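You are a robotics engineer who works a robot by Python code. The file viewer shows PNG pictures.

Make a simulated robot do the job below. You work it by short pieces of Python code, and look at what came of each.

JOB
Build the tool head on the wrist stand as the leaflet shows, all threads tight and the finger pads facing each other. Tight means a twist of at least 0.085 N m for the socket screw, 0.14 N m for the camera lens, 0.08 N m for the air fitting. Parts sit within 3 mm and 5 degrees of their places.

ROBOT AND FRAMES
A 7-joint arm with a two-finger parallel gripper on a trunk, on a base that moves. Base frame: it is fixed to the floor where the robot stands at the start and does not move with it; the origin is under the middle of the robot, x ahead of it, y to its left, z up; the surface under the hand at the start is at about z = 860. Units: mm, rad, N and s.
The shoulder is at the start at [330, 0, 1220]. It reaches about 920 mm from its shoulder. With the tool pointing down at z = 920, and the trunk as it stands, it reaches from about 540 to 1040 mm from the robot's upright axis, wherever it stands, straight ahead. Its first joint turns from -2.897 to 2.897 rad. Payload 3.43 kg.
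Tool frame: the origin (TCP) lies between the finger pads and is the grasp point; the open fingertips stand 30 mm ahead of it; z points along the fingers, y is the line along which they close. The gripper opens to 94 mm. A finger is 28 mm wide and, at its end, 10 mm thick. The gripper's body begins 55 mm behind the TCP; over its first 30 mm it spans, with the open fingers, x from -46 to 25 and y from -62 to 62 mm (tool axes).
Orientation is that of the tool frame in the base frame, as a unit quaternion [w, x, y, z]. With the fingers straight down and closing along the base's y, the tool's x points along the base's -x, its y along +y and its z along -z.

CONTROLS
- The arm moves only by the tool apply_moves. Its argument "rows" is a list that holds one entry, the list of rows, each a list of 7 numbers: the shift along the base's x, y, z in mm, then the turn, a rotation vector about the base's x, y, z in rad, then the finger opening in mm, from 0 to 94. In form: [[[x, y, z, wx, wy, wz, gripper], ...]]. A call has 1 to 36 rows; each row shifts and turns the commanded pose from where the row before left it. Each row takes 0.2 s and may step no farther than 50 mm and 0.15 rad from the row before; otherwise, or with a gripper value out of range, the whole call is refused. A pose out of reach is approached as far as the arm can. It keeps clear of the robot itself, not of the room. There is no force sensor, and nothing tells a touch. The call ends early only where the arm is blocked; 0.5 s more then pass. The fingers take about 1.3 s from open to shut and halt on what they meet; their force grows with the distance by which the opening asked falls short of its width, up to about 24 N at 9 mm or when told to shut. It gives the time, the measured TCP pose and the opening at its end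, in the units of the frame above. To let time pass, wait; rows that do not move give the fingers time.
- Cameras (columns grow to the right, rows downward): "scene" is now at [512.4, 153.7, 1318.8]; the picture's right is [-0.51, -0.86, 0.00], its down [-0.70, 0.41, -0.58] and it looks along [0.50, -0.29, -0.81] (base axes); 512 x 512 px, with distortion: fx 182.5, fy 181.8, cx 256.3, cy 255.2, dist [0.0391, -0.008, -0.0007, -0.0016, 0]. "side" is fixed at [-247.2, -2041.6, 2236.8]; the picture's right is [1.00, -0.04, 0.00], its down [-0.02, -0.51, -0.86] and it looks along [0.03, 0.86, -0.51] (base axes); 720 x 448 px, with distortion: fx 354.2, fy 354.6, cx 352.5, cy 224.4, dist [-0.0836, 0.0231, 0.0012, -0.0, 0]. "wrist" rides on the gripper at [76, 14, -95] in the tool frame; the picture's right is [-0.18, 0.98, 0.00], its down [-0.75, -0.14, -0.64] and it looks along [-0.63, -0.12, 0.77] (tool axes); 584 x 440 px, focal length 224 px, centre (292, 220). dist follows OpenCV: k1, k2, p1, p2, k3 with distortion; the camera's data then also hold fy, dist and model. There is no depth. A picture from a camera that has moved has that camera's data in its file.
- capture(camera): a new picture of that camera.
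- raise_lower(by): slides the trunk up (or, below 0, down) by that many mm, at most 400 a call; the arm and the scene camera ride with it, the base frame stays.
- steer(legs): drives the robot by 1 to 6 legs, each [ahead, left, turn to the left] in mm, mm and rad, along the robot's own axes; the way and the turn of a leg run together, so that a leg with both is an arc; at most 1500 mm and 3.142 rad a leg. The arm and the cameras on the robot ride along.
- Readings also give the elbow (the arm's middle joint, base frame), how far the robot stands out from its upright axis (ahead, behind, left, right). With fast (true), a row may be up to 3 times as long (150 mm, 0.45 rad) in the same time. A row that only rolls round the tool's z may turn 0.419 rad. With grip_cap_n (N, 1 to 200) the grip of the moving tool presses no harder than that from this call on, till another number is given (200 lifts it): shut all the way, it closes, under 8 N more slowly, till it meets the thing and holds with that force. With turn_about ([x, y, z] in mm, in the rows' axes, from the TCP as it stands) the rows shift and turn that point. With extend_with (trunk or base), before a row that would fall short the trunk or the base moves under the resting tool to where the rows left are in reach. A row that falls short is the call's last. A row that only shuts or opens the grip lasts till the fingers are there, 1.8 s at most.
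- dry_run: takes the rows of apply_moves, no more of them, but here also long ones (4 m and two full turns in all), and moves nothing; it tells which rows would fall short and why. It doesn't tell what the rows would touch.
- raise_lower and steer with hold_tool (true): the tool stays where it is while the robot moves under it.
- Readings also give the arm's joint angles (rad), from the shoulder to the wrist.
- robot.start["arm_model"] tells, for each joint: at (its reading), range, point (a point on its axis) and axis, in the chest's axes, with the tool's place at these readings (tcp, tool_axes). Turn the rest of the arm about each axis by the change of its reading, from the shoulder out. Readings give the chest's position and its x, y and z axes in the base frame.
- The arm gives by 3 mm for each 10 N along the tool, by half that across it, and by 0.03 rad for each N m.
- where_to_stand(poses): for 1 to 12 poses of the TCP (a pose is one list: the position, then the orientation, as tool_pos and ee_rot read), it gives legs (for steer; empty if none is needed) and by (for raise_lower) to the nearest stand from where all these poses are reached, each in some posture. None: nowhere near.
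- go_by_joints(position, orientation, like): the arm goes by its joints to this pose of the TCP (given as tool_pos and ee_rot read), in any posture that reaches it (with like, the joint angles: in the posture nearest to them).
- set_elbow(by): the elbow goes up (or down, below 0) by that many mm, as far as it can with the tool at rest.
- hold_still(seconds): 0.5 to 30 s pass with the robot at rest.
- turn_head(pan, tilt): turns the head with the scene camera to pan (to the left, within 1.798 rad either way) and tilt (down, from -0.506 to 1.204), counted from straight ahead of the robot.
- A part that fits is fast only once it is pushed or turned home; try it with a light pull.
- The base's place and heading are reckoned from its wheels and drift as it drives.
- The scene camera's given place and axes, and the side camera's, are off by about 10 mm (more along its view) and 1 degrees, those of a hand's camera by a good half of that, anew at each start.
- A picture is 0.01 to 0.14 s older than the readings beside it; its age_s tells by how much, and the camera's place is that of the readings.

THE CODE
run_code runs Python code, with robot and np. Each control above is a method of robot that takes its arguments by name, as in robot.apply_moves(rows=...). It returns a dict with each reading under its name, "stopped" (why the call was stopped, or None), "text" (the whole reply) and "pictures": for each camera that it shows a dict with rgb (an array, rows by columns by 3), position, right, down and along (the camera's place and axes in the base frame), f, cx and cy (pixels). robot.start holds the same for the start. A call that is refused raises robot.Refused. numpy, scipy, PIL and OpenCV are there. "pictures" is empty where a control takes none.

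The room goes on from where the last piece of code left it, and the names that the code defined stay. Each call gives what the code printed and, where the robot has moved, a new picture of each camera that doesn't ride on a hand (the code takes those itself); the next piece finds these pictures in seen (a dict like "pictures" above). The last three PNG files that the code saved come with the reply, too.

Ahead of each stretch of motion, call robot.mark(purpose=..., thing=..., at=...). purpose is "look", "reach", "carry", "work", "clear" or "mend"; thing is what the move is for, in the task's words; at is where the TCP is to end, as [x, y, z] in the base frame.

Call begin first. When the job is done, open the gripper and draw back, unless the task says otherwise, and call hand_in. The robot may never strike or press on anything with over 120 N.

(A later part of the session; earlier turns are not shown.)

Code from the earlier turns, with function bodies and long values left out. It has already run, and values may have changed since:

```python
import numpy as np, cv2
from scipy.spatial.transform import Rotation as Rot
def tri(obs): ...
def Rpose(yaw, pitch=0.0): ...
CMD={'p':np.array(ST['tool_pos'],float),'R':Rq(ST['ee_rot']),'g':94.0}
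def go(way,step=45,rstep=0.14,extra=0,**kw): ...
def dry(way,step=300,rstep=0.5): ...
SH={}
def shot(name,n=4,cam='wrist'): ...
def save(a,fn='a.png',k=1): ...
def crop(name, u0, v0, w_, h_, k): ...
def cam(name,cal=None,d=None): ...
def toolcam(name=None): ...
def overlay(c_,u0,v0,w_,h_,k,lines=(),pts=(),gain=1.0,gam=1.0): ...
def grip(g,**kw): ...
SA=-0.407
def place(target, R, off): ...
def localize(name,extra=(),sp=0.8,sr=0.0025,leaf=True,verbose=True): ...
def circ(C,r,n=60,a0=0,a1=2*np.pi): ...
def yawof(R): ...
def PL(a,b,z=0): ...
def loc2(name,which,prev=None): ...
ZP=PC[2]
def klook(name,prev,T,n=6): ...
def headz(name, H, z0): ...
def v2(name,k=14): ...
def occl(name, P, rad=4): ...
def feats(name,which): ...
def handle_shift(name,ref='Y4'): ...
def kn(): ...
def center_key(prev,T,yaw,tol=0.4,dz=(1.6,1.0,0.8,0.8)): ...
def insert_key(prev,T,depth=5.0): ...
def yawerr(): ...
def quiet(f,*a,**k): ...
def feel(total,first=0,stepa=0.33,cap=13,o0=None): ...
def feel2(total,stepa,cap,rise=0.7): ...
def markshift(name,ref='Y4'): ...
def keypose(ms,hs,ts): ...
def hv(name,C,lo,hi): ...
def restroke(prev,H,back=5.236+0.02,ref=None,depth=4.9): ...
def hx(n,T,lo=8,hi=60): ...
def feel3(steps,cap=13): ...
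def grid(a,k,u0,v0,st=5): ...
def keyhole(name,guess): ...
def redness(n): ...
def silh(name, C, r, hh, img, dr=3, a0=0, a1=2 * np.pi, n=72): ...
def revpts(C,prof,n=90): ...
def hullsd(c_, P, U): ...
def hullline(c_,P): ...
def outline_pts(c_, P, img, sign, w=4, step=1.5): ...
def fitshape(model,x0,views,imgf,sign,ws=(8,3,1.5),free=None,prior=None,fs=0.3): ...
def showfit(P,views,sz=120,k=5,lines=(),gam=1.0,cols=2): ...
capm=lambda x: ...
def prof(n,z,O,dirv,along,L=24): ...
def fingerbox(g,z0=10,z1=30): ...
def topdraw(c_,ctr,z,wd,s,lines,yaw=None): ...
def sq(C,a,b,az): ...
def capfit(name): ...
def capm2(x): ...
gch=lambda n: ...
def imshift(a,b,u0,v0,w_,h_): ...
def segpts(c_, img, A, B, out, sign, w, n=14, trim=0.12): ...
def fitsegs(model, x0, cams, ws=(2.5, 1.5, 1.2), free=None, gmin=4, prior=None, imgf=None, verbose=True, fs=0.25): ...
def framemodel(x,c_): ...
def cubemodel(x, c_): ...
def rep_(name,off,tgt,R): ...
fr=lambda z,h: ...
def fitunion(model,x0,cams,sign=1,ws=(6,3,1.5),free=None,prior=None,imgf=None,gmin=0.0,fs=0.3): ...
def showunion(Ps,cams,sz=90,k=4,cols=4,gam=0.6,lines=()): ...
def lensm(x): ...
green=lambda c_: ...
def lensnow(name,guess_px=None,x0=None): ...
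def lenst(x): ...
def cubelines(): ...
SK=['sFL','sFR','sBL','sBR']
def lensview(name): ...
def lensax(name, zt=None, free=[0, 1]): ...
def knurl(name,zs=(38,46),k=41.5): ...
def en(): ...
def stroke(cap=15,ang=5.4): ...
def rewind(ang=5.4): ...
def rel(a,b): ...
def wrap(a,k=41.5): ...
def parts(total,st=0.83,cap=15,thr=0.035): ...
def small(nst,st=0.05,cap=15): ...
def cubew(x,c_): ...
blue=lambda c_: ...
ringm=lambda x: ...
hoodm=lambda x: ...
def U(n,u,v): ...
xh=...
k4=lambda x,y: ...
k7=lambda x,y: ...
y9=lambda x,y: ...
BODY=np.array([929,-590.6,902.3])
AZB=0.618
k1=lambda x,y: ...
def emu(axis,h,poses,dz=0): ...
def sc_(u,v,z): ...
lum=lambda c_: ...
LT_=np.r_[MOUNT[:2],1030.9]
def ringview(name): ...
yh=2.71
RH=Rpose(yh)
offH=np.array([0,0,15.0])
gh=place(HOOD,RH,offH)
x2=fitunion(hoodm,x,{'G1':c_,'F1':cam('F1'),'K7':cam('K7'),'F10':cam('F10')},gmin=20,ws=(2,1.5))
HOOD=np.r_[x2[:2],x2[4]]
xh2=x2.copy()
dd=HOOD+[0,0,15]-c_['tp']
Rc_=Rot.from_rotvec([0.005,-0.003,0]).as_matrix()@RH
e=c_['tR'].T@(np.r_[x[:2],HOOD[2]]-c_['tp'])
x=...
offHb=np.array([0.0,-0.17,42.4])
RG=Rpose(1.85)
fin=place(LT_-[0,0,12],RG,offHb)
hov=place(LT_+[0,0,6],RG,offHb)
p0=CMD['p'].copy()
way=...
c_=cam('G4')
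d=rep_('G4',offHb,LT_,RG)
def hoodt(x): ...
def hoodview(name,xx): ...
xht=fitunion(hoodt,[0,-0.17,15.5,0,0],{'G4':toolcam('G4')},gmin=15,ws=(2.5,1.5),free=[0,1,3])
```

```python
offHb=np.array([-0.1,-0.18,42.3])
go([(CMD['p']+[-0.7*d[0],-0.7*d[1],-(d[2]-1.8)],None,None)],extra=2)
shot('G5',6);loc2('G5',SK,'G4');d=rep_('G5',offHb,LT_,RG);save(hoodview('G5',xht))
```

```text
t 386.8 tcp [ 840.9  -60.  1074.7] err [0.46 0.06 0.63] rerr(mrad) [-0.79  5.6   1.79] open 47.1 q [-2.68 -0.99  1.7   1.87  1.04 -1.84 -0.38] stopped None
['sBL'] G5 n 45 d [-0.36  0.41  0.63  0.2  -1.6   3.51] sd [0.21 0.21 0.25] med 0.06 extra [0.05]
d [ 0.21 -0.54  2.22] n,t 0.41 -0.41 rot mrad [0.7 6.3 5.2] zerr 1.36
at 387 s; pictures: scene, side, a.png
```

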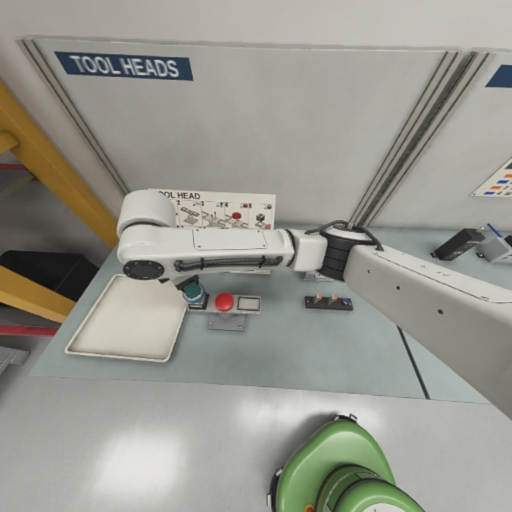

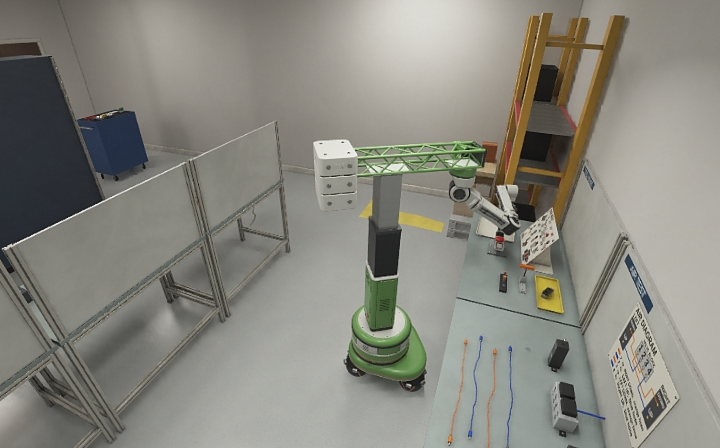

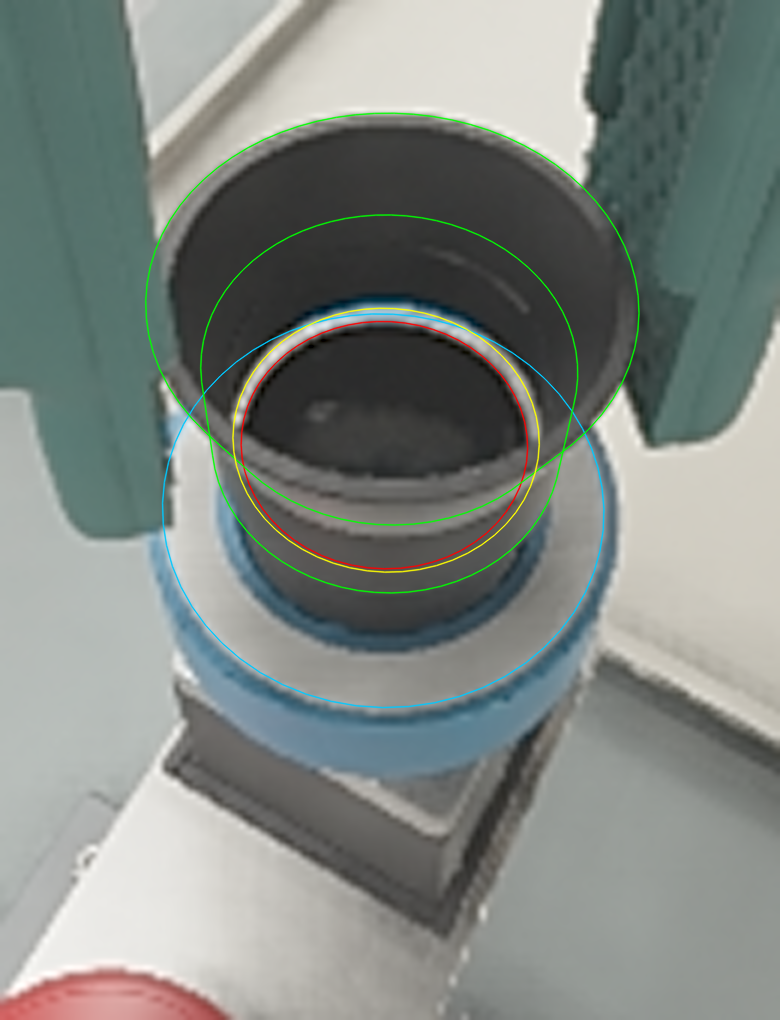

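```python
go([(CMD['p']+[-0.05,0.15,-(d[2]+4.5)],None,None)],extra=2,step=3.4)
shot('G6',6);loc2('G6',SK,'G5');d=rep_('G6',offHb,LT_,RG);print('hood in hand',imshift('G5','G6',275,192,50,16));save(hoodview('G6',xht))
```

```text
t 387.7 tcp [ 840.5  -58.8 1067.3] err [ 0.11  1.11 -0.04] rerr(mrad) [-1.18  8.4   1.79] open 47.1 q [-2.68 -0.98  1.69  1.86  1.03 -1.83 -0.39] stopped None
['sBL'] G6 n 45 d [-0.48  0.15  1.16 -1.03 -0.19  1.55] sd [0.2  0.2  0.24] med 0.07 extra [0.1]
d [ 0.39 -0.67 -4.86] n,t 0.63 -0.46 rot mrad [0.4 7.3 5.3] zerr 1.0
hood in hand [-0.09 -0.22]
at 388 s; pictures: scene, side, a.png
```

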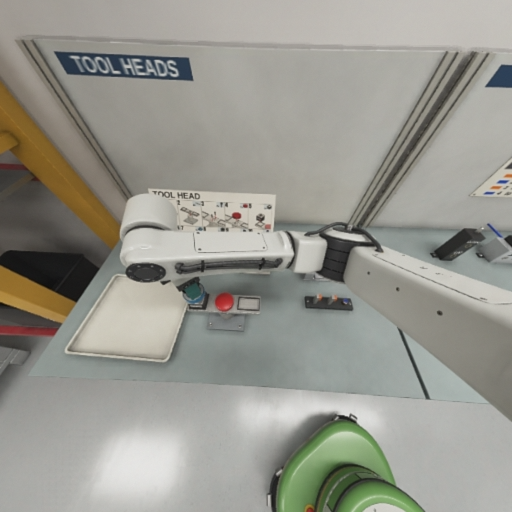

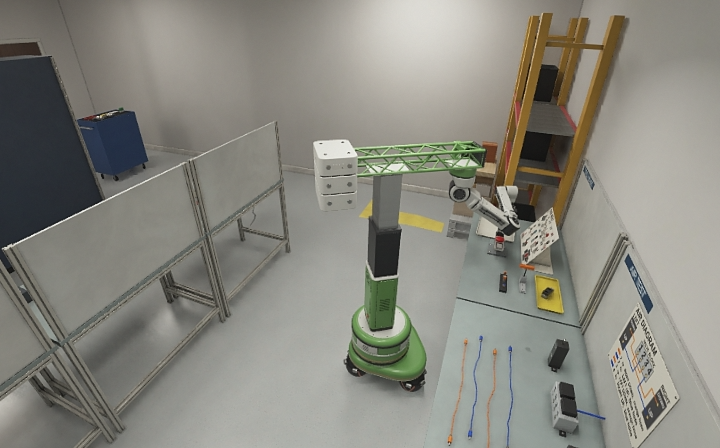

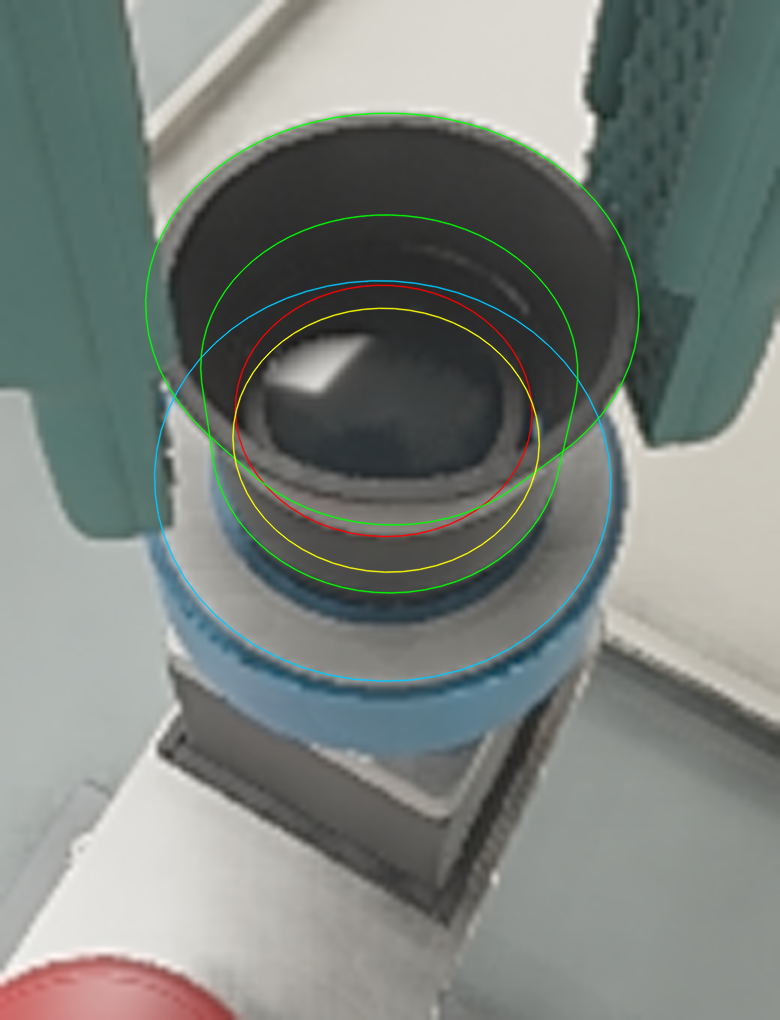

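```python
robot.mark(purpose='work',thing='lens hood',at=fin.round(1).tolist())
go([(CMD['p']+[-0.1,0.2,-(12.4+d[2])-3.0],None,None)],extra=2,step=3.0)
HS_=LT_-[0,0,12.4]
shot('G7',6);loc2('G7',SK,'G6');d=rep_('G7',offHb,HS_,RG);print('hood in hand',imshift('G6','G7',275,192,50,16));save(hoodview('G7',xht))
```

```text
t 389.0 tcp [ 842.2  -58.7 1062.4] err [1.91 1.01 5.6 ] rerr(mrad) [-1.18  8.4   1.79] open 47.1 q [-2.68 -0.98  1.68  1.85  1.02 -1.81 -0.39] stopped None
['sBL'] G7 n 43 d [-1.21  0.64 -0.01  0.53 -1.07  2.32] sd [0.2  0.19 0.24] med 0.06 extra [0.]
d [ 0.45 -0.25  1.05] n,t 0.51 -0.05 rot mrad [-0.1  8.5  5.1] zerr 5.05
hood in hand [-0.15  0.1 ]
at 389 s; pictures: scene, side, a.png
```

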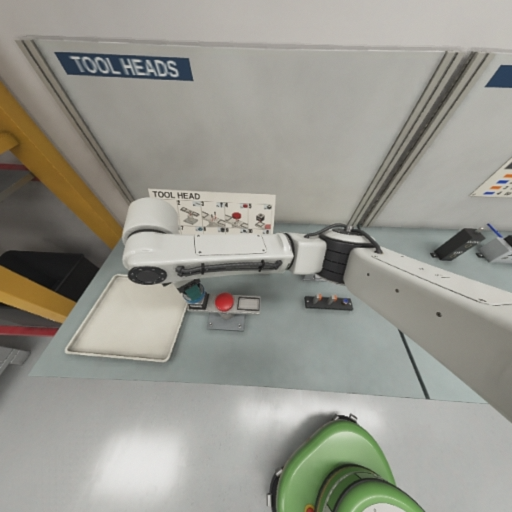

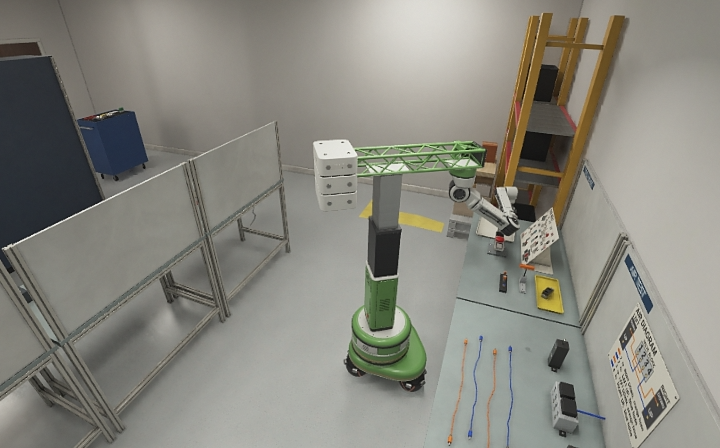

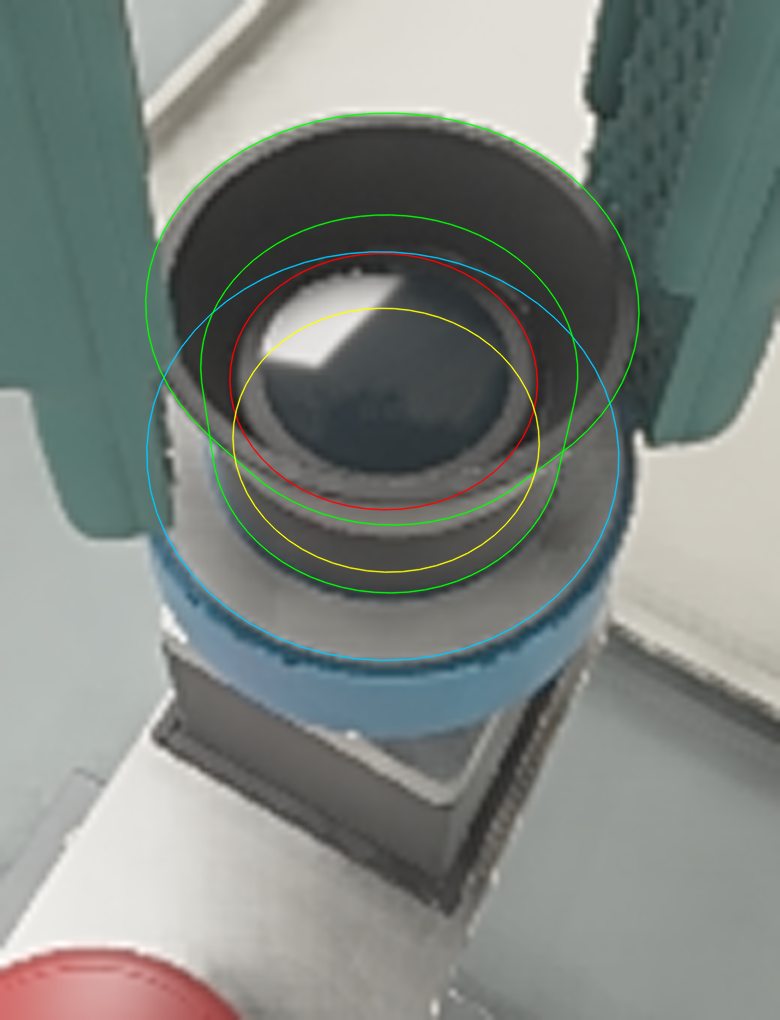

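```python
go([(CMD['p']+[0,0,-2.6],None,None)],extra=3,step=1.3)
shot('G8',6);loc2('G8',SK,'G7');d=rep_('G8',offHb,HS_,RG);print('hood in hand',imshift('G7','G8',275,192,50,16),'ring',imshift('G7','G8',275,284,50,22))
save(np.hstack([crop('G7',250,185,100,130,5),crop('G8',250,185,100,130,5)])**0.7*5.2)
```

```text
t 390.1 tcp [ 842.2  -58.7 1062.3] err [1.91 1.01 8.1 ] rerr(mrad) [0.42 7.2  1.79] open 47.1 q [-2.68 -0.97  1.69  1.85  1.02 -1.83 -0.4 ] stopped None
['sBL'] G8 n 43 d [-1.13  0.67 -0.03  0.52 -1.04  2.22] sd [0.2  0.19 0.24] med 0.07 extra [0.06]
d [ 0.56 -0.12  0.98] n,t 0.56 0.11 rot mrad [0.9 8.7 5. ] zerr 7.58
hood in hand [-0.03  0.05] ring [-0.08  0.12]
at 390 s; pictures: scene, side, a.png
```

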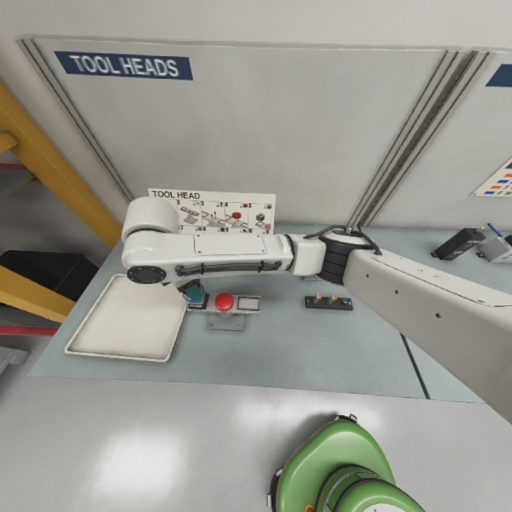

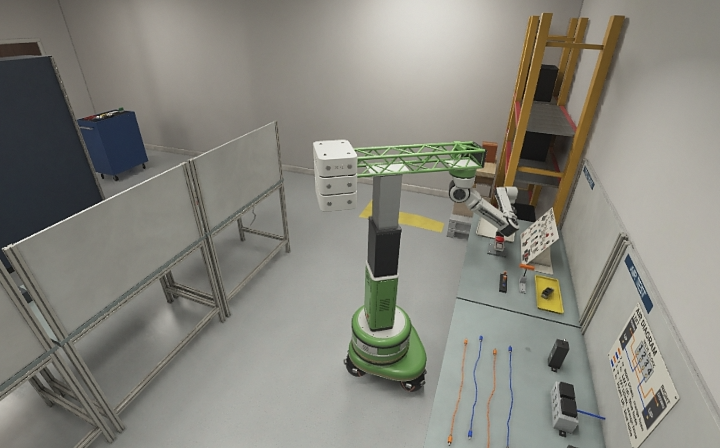

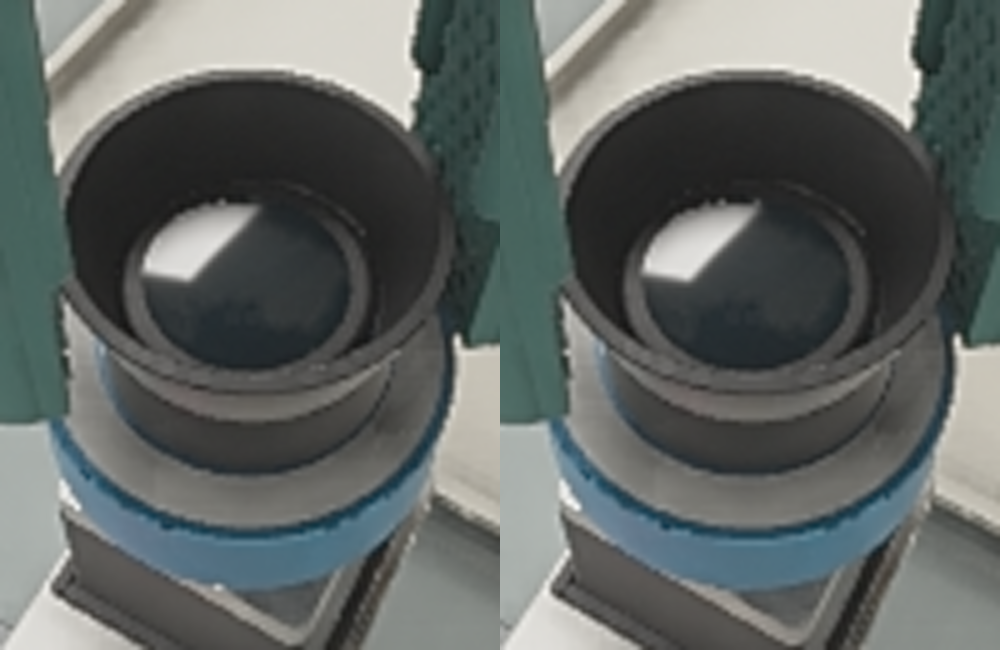

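```python
z0=cam('G8')['tp'][2]
robot.mark(purpose='clear',thing='lens hood',at=[840,-75,1105])
go([(np.r_[CMD['p'][:2],z0-1.7],None,None)],step=7)
grip(60)
p0=CMD['p'].copy()
go([(p0+[0,0,28],None,62),(p0+[0,-18,44],Rpose(1.9),70)],extra=2)
shot('G9',6);loc2('G9',SK,'G8');save(SH['G9']['rgb'][::-1,::-1],'a.png',2)
ims=[topdraw(cam(n),BODY+[12,8,0],902.3,120,5,[sq(BODY,58,33.5,AZB)],yaw=AZB+np.pi/2) for n in ['G1','G2','F2','K4']]
save(np.vstack([np.hstack(ims[:2]),np.hstack(ims[2:])])**0.7*5.2,'b.png')
```

```text
t 390.8 tcp [ 841.9  -58.9 1062.6] err [1.61 0.81 2.52] rerr(mrad) [0.42 7.2  1.79] open 47.1 q [-2.68 -0.97  1.69  1.86  1.02 -1.83 -0.39] stopped None
t 391.6 tcp [ 842.1  -59.  1062.3] err [1.81 0.71 2.22] rerr(mrad) [-1.18  8.4   1.79] open 60.1 q [-2.68 -0.97  1.69  1.85  1.02 -1.83 -0.39] stopped None
t 392.5 tcp [ 839.9  -78.2 1104. ] err [-0.39 -0.49 -0.08] rerr(mrad) [ 1.86  6.04 -2.62] open 70.1 q [-2.64 -1.02  1.74  1.94  1.1  -1.9  -0.41] stopped None
['sBL'] G9 n 50 d [-0.17  0.16  0.89  0.68 -0.57  3.51] sd [0.23 0.23 0.25] med 0.06 extra [0.11]
at 393 s; pictures: scene, side, a.png, b.png
```

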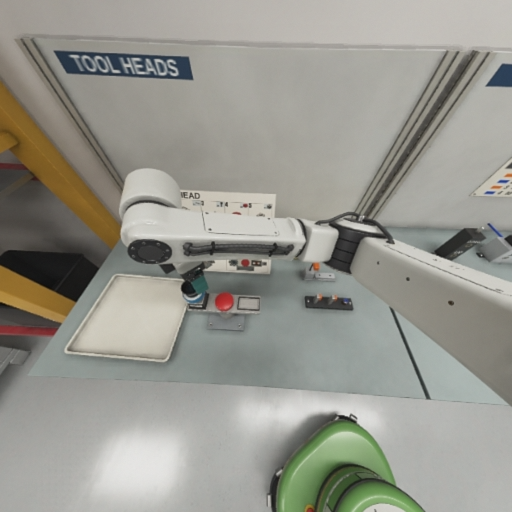

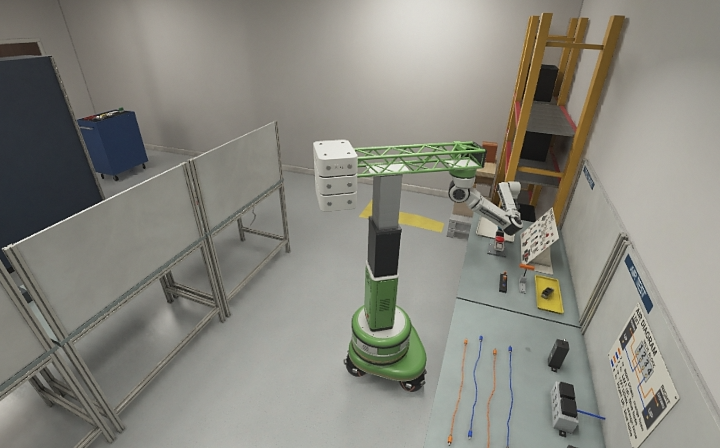

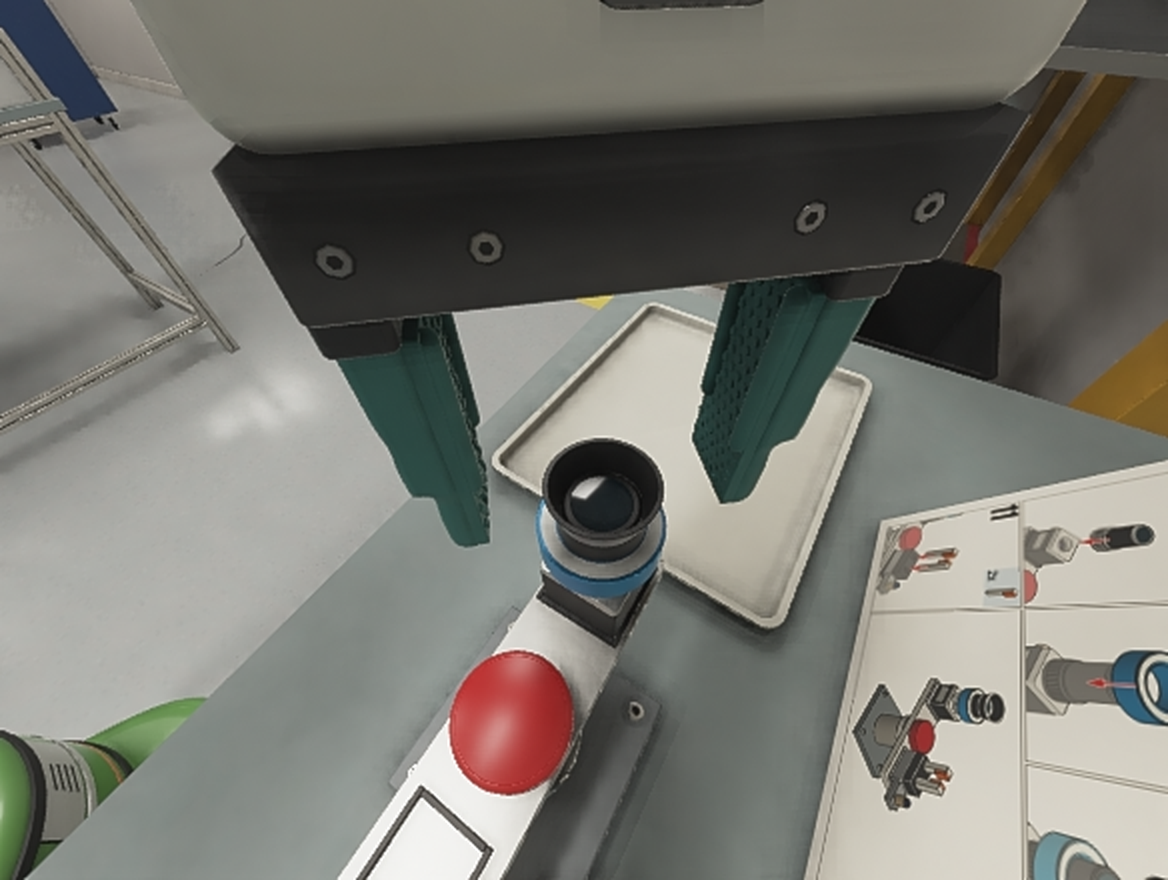

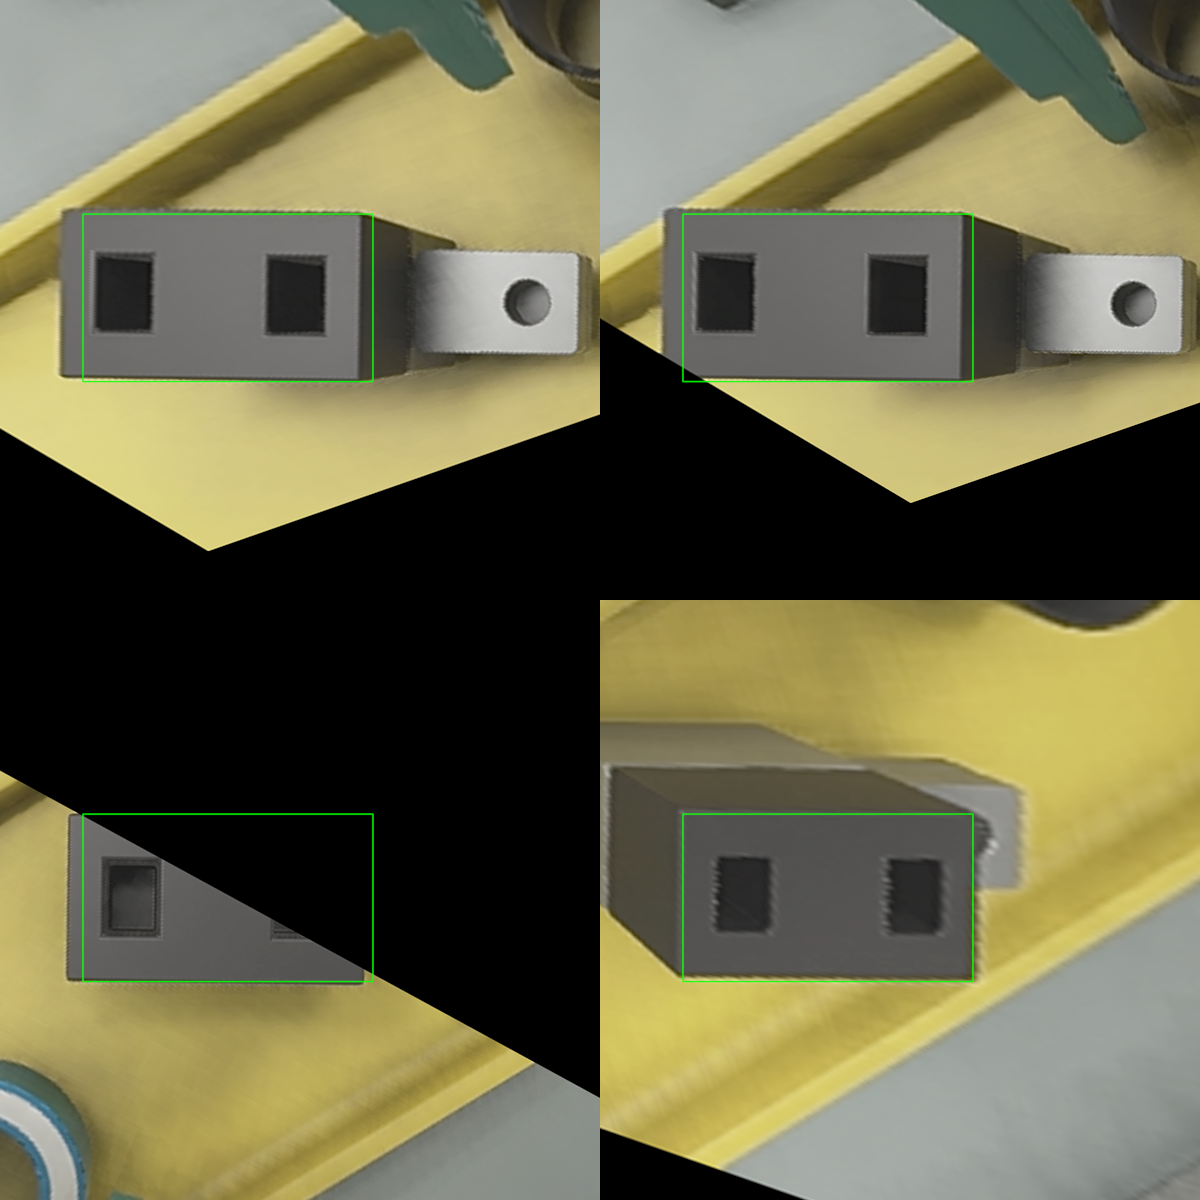

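```python
def bodytop(x,c_,slots=True):
    cx,cy,cz,az,hl,hw,sp,sl,sw=x;C=np.array([cx,cy,cz]);u=np.array([np.cos(az),np.sin(az),0]);v=np.array([-u[1],u[0],0]);S=[]
    def rc(C,a,b,sg):
        for nrm,d_,tn,l in [(u,a,v,b),(-u,a,v,b),(v,b,u,a),(-v,b,u,a)]: S.append((C+nrm*d_-tn*l,C+nrm*d_+tn*l,nrm,sg))
    rc(C,hl,hw,0)
    if slots:
        for s in(-1,1): rc(C+u*sp*s,sl,sw,1)
    return S
cb={n:cam(n) for n in ['G1','G2','G3','F2','F3']}
xb=fitsegs(bodytop,[927,-592,903,AZB,29.3,16.7,17,5.7,7.8],cb,ws=(5,2.5,1.5),gmin=3)
obs=[]
for n,uv in [('G1',(433/2,718/2)),('Y9',(604/2,398/2)),('F1',(661/2,402/2)),('K1',(864/2,482/2))]: obs.append(U(n,*uv))
X,e=tri(obs);print(X,np.round(e,1),(X-xb[:3])@np.array([np.cos(xb[3]),np.sin(xb[3]),0]))
X,e=tri([obs[0],obs[2]]);print(X,np.round(e,1),(X-xb[:3])@np.array([np.cos(xb[3]),np.sin(xb[3]),0]))
c_=cam('G1');save(overlay(c_,30,255,230,150,5,[(np.array(s[:2]),(0,255,0)) for s in bodytop(xb,c_)]+[(sq(xb[:3]-[0,0,18],2*xb[4],2*xb[5],xb[3]),(255,0,0)),(sq(np.r_[xb[:2],862],2*xb[4],2*xb[5],xb[3]),(0,200,255))],gam=0.6))
```

```text
fit [926.051, -591.813, 902.747, 0.604, 29.676, 17.132, 17.038, 5.898, 8.058] {'G1': (168, 0.15), 'G2': (165, 0.32), 'G3': (148, 0.32), 'F2': (54, 1.05), 'F3': (60, 0.31)}
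[ 973.32 -558.9   882.35] [[-2.2  0.2]
 [-0.6  0.3]
 [-0.1  0. ]
 [ 0.2  0. ]] 57.596009689669586
[ 973.1  -559.3   882.45] [[-1.2  0. ]
 [-0.3  0.1]] 57.19200753072861
at 393 s; pictures: a.png
```

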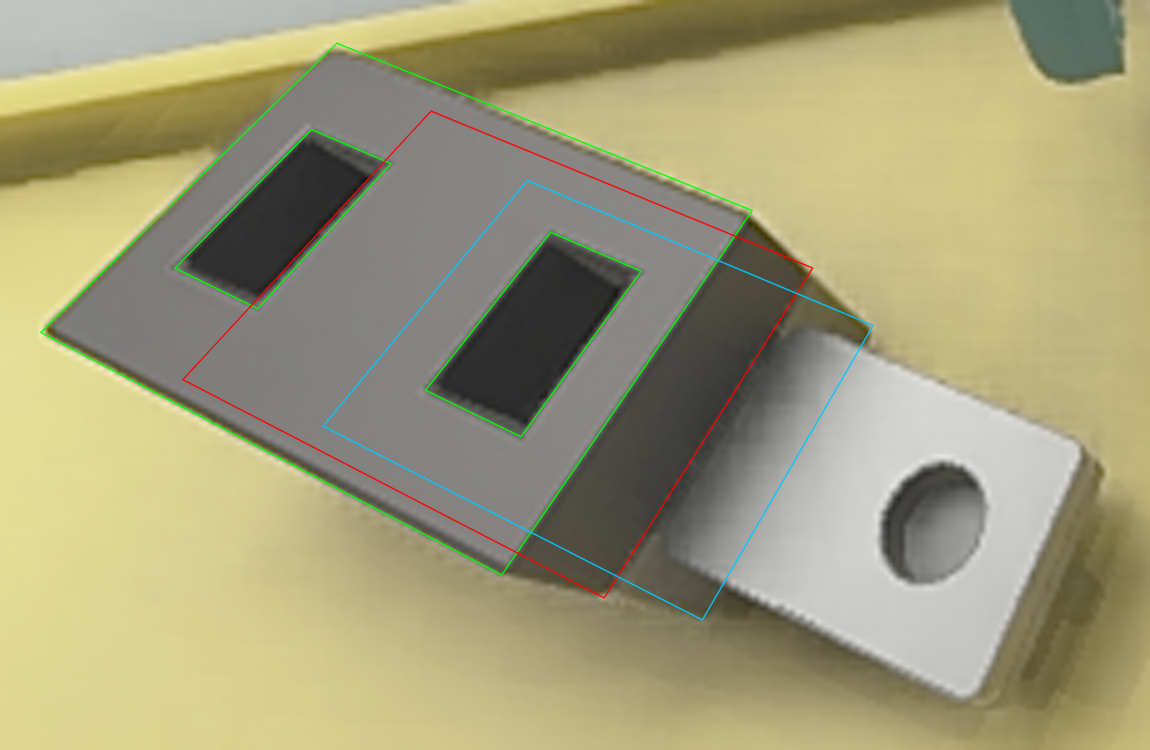

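```python
BODY=np.array([926.2,-591.7,903.2]);AZB=0.604;RB=Rpose(AZB+np.pi/2);offB=np.array([0,0,14.0]);gb=place(BODY,RB,offB)
robot.mark(purpose='reach',thing='gripper body',at=gb.round(1).tolist())
way=[(np.array([868,-330,1092.]),Rpose(2.02),70),(np.array([914,-545,1045.]),Rpose(2.14),70),(gb+[-1,3,65],RB,70),(gb+[0,0,26],RB,70)]
dry(way+[(gb,RB,70)])
go(way,extra=2)
shot('H1',6);c_=cam('H1');print(c_['tp']-gb)
x=fitsegs(bodytop,xb,{'H1':c_},ws=(5,2.5,1.5),gmin=3,free=[0,1,2,3]);print('body in tool',c_['tR'].T@(x[:3]-c_['tp']),x[3]+np.pi/2-yawof(c_['tR']))
x2=fitsegs(bodytop,x,{'H1':c_,'G1':cam('G1'),'F3':cam('F3')},ws=(2.5,1.5),gmin=3)
save(overlay(c_,200,170,200,160,5,[(np.array(s[:2]),(0,255,0)) for s in bodytop(x,c_)],gam=0.6))
```

```text
5 every row is in reach
t 396.0 tcp [ 925.3 -590.6  944.2] err [-0.9  1.1  1. ] rerr(mrad) [-6.99  8.19 -2.53] open 70.1 q [-1.93 -0.95  1.71  1.25  0.93 -1.5  -1.98] stopped None
[ 0.15  0.86 26.69]
fit [926.362, -590.194, 902.173, 0.607, 29.676, 17.132, 17.038, 5.898, 8.058] {'H1': (167, 0.22)}
body in tool [-0.58 -0.8  41.71] 0.004758923850037622
fit [926.716, -591.197, 903.958, 0.606, 29.481, 16.46, 16.891, 5.755, 7.801] {'H1': (166, 0.12), 'G1': (168, 0.09), 'F3': (31, 1.19)}
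at 396 s; pictures: scene, side, a.png
```

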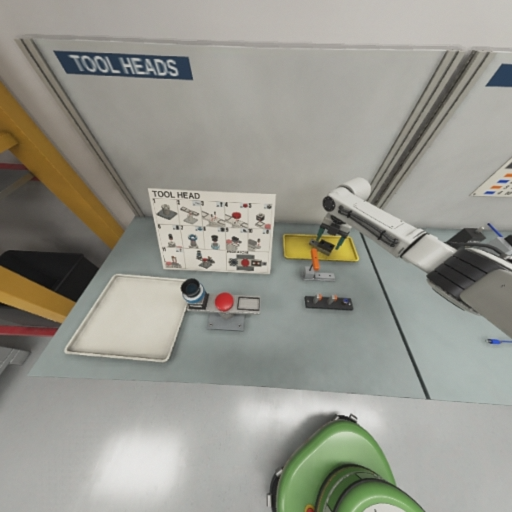

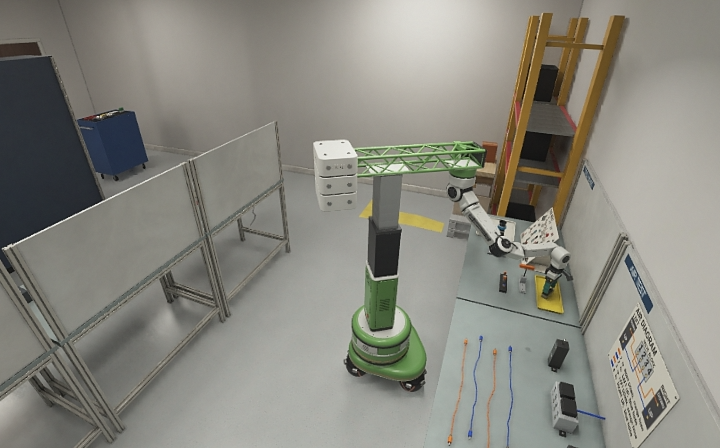

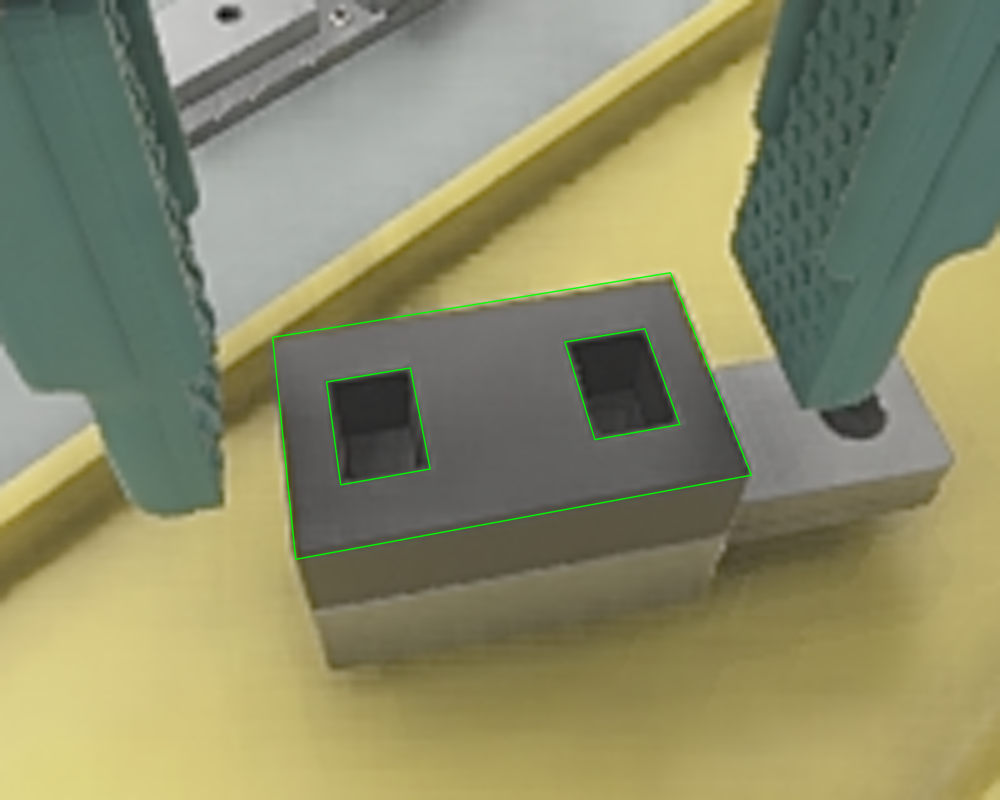

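```python
dd=np.r_[x2[:2],917.8]-c_['tp']
go([(CMD['p']+[0.7*dd[0],0.7*dd[1],dd[2]],Rot.from_rotvec([0.005,-0.006,0.005]).as_matrix()@RB,None)],step=14,extra=1)
shot('H2',4)
grip(0)
shot('H3',6);c_=cam('H3')
def bodyt(x,c_):
    cx,cy,cz,az,ty,hl,hw,H=x;R=Rot.from_rotvec([0,ty,0]).as_matrix()@Rot.from_rotvec([0,0,az]).as_matrix();F=lambda *p:np.array([cx,cy,cz])+R@np.array(p,float);X_,Y_,Z_=R.T
    S=[(F(-hw,-hl,0),F(-hw,hl-6,0),-X_,0),(F(hw,-hl,0),F(hw,hl,0),X_,0),(F(hw,-hl,H),F(hw,hl,H),X_,0),(F(hw,hl,20),F(hw,hl,H),Y_,0),(F(hw,-hl,30),F(hw,-hl,H),-Y_,0)]
    for s in(-1,1):
        for nrm,d_,tn,l in [(X_,7.85,Y_,5.78),(-X_,7.85,Y_,5.78),(Y_,5.78,X_,7.85),(-Y_,5.78,X_,7.85)]: S.append((F(0,s*16.9,0)+nrm*d_-tn*l,F(0,s*16.9,0)+nrm*d_+tn*l,nrm,1))
    return S
xbt=fitsegs(bodyt,[0,0,14,0,0,29.2,16.7,41],{'H3':toolcam('H3')},ws=(4,2,1.5),gmin=3,free=[0,1,2,3,5,6,7])
save(overlay(toolcam('H3'),200,170,200,160,5,[(np.array(s[:2]),(0,255,0)) for s in bodyt(xbt,None)],gam=0.6));print(c_['tp'])
```

```text
t 396.9 tcp [ 927.2 -591.7  917.9] err [0.75 0.25 0.79] rerr(mrad) [-4.95 10.45  3.2 ] open 70.1 q [-1.96 -0.93  1.7   1.17  0.94 -1.44 -2.01] stopped None
t 397.9 tcp [ 927.1 -591.3  917.8] err [0.65 0.65 0.69] rerr(mrad) [-4.95 10.45  3.2 ] open 59.9 q [-1.96 -0.93  1.69  1.18  0.94 -1.43 -2.01] stopped None
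fit [-0.511, -0.1, 14.12, -0.0, 0.0, 29.456, 16.126, 43.726] {'H3': (182, 0.16)}
[ 927.33 -591.64  918.31]
at 398 s; pictures: scene, side, a.png
```

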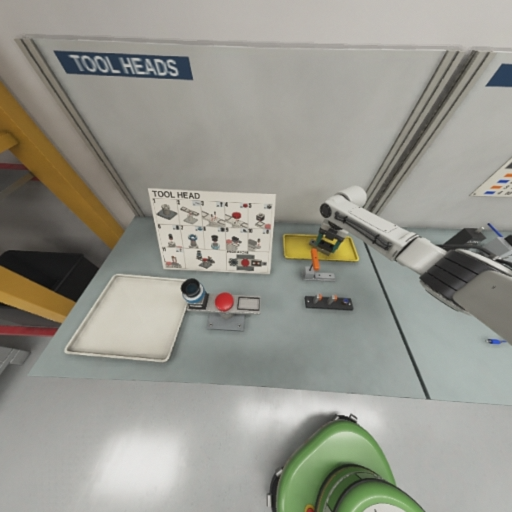

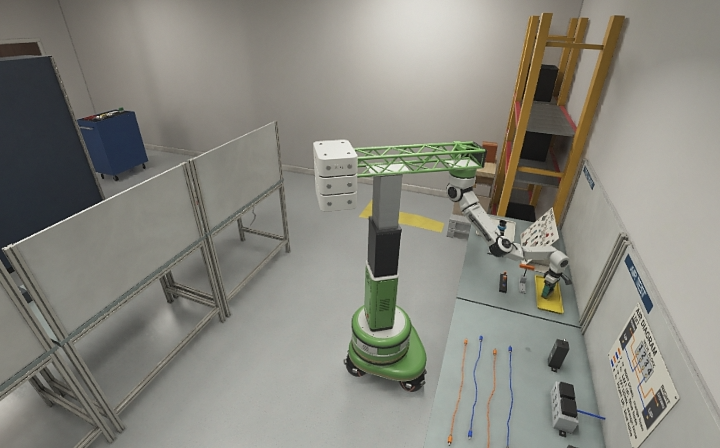

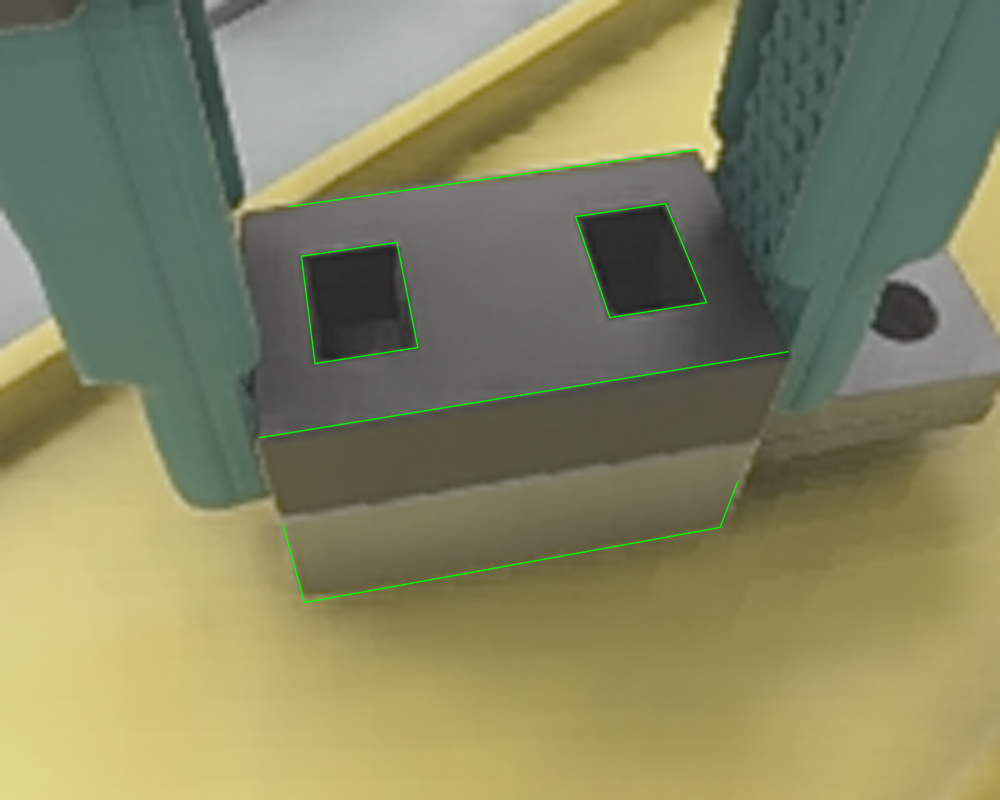

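```python
vs=['Z69','C17','Z5','C19','F10','Z10','E12','F0']
xl=fitsegs(framemodel,[0.2,-73.9,17.6,30.8,2.5,5,0],{n:cam(n) for n in vs},ws=(2,1.5,1.2))
def framelines(x): 
    C=PL(x[0],x[1],0);return [(sq(C+[0,0,x[5]],2*x[2],2*x[3],SA),(0,255,0)),(sq(C+[0,0,x[5]],2*(x[2]+x[4]),2*(x[3]+x[4]),SA),(255,0,0))]
ims=[topdraw(cam(n),PL(0,-74,0),ZP+5,80,7,framelines(xl)) for n in ['C17','C19','F10','Z5']]
save(np.vstack([np.hstack(ims[:2]),np.hstack(ims[2:])]))
def bodyt2(x,c_):
    cx,cy,cz,az,ty,hl,hw,H,sp,sl,sw=x;R=Rot.from_rotvec([0,ty,0]).as_matrix()@Rot.from_rotvec([0,0,az]).as_matrix();F=lambda *p:np.array([cx,cy,cz])+R@np.array(p,float);X_,Y_,Z_=R.T
    S=[(F(-hw,-hl,0),F(-hw,hl-6,0),-X_,1),(F(hw,-hl,H),F(hw,hl,H),X_,0),(F(hw,hl,20),F(hw,hl,H),Y_,0),(F(hw,-hl,30),F(hw,-hl,H),-Y_,0)]
    for s in(-1,1):
        for nrm,d_,tn,l in [(X_,sw,Y_,sl),(-X_,sw,Y_,sl),(Y_,sl,X_,sw),(-Y_,sl,X_,sw)]: S.append((F(0,s*sp,0)+nrm*d_-tn*l,F(0,s*sp,0)+nrm*d_+tn*l,nrm,1))
    return S
for H in (41,42):
    xbt2=fitsegs(bodyt2,[-1.5,-0.3,16,0,0,29.9,16.7,H,17.2,5.9,8],{'H3':toolcam('H3')},ws=(2,1.5),gmin=3,free=[0,1,2,3,4,6,8,9,10])
```

```text
fit [0.089, -74.017, 17.788, 30.789, 2.27, 5.179, 0.0] {'Z69': (107, 0.15), 'C17': (112, 0.15), 'Z5': (112, 0.25), 'C19': (112, 0.15), 'F10': (112, 0.15), 'Z10': (106, 0.3), 'E12': (110, 0.2), 'F0': (112, 0.15)}
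fit [-2.26, -0.56, 16.453, 0.0, 0.024, 29.9, 17.123, 41.0, 17.226, 5.88, 8.228] {'H3': (160, 0.11)}
fit [-2.117, -0.54, 16.27, 0.001, 0.021, 29.9, 17.038, 42.0, 17.188, 5.866, 8.188] {'H3': (160, 0.12)}
at 398 s; pictures: a.png
```

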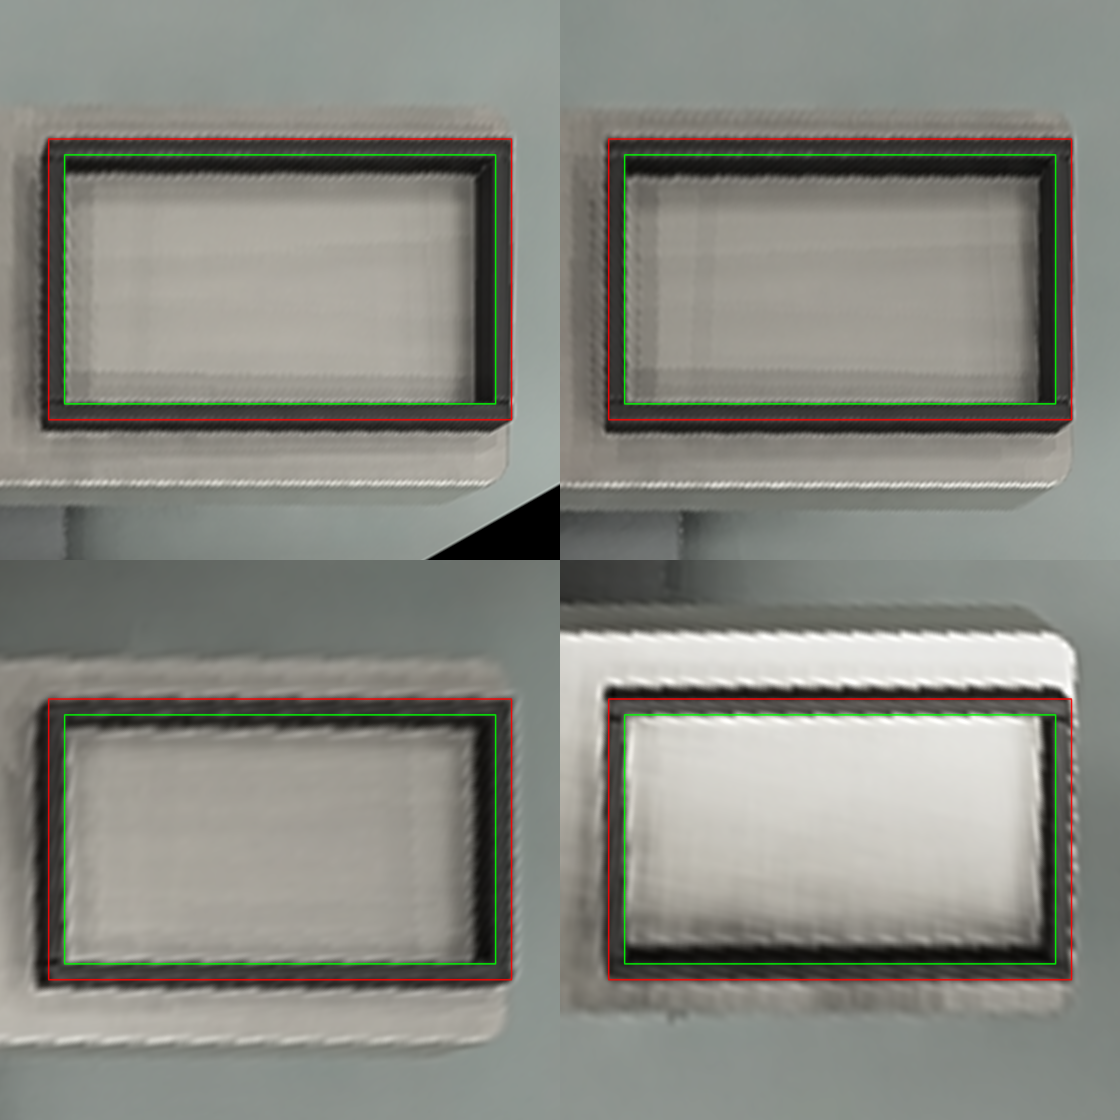

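```python
offBb=np.array([-1.05,-0.25,57.0]);LP=PL(0.1,-74.0,0);RBf=Rpose(SA)
fin=place(LP,RBf,offBb);robot.mark(purpose='carry',thing='gripper body',at=fin.round(1).tolist())
p0=CMD['p'].copy()
way=[(p0+[0,0,35],Rpose(2.17),None),(p0+[-6,12,125],Rpose(1.8),None),(np.array([880,-480,1072.]),Rpose(1.15),None),(np.array([800,-270,1062.]),Rpose(0.1),None),(fin+[1,-8,32],Rpose(-0.33),None),(fin+[0,-0.5,9.5],RBf,None)]
dry(way+[(fin,RBf,None)])
go(way,extra=2)
shot('H4',6);loc2('H4',SK,'F10');c_=cam('H4');d=rep_('H4',offBb,LP,RBf)
def bodyview(name):
    c_=cam(name);T_=lambda P:np.array(P)@c_['tR'].T+c_['tp']
    B=T_([offBb+[i*17,j*30,0] for i,j in[(1,1),(1,-1),(-1,-1),(-1,1),(1,1)]])
    return overlay(c_,225,185,170,135,6,[(B,(255,255,0))]+framelines(xl),gam=0.7)
save(bodyview('H4'));save(SH['H4']['rgb'][::-1,::-1],'b.png',1.8);print('in hand',imshift('H3','H4',255,205,100,45))
```

```text
10 every row is in reach
t 402.9 tcp [ 779.5 -197.7 1010.5] err [ 0.45  0.27 -0.47] rerr(mrad) [ 3.92 -0.81  4.37] open 59.9 q [-2.14 -0.84  1.36  2.19  0.85 -1.83  1.74] stopped None
['sFL', 'sFR'] H4 n 52 d [-0.42  0.61  0.65 -0.53 -0.91  3.77] sd [0.09 0.11 0.16] med 0.09 extra [0.3 0.2]
d [ 0.58  0.41 10.19] n,t 0.37 0.61 rot mrad [ 7.4 -3.3  8.3] zerr 0.69
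in hand [-0.05  1.71]
at 403 s; pictures: scene, side, a.png, b.png
```

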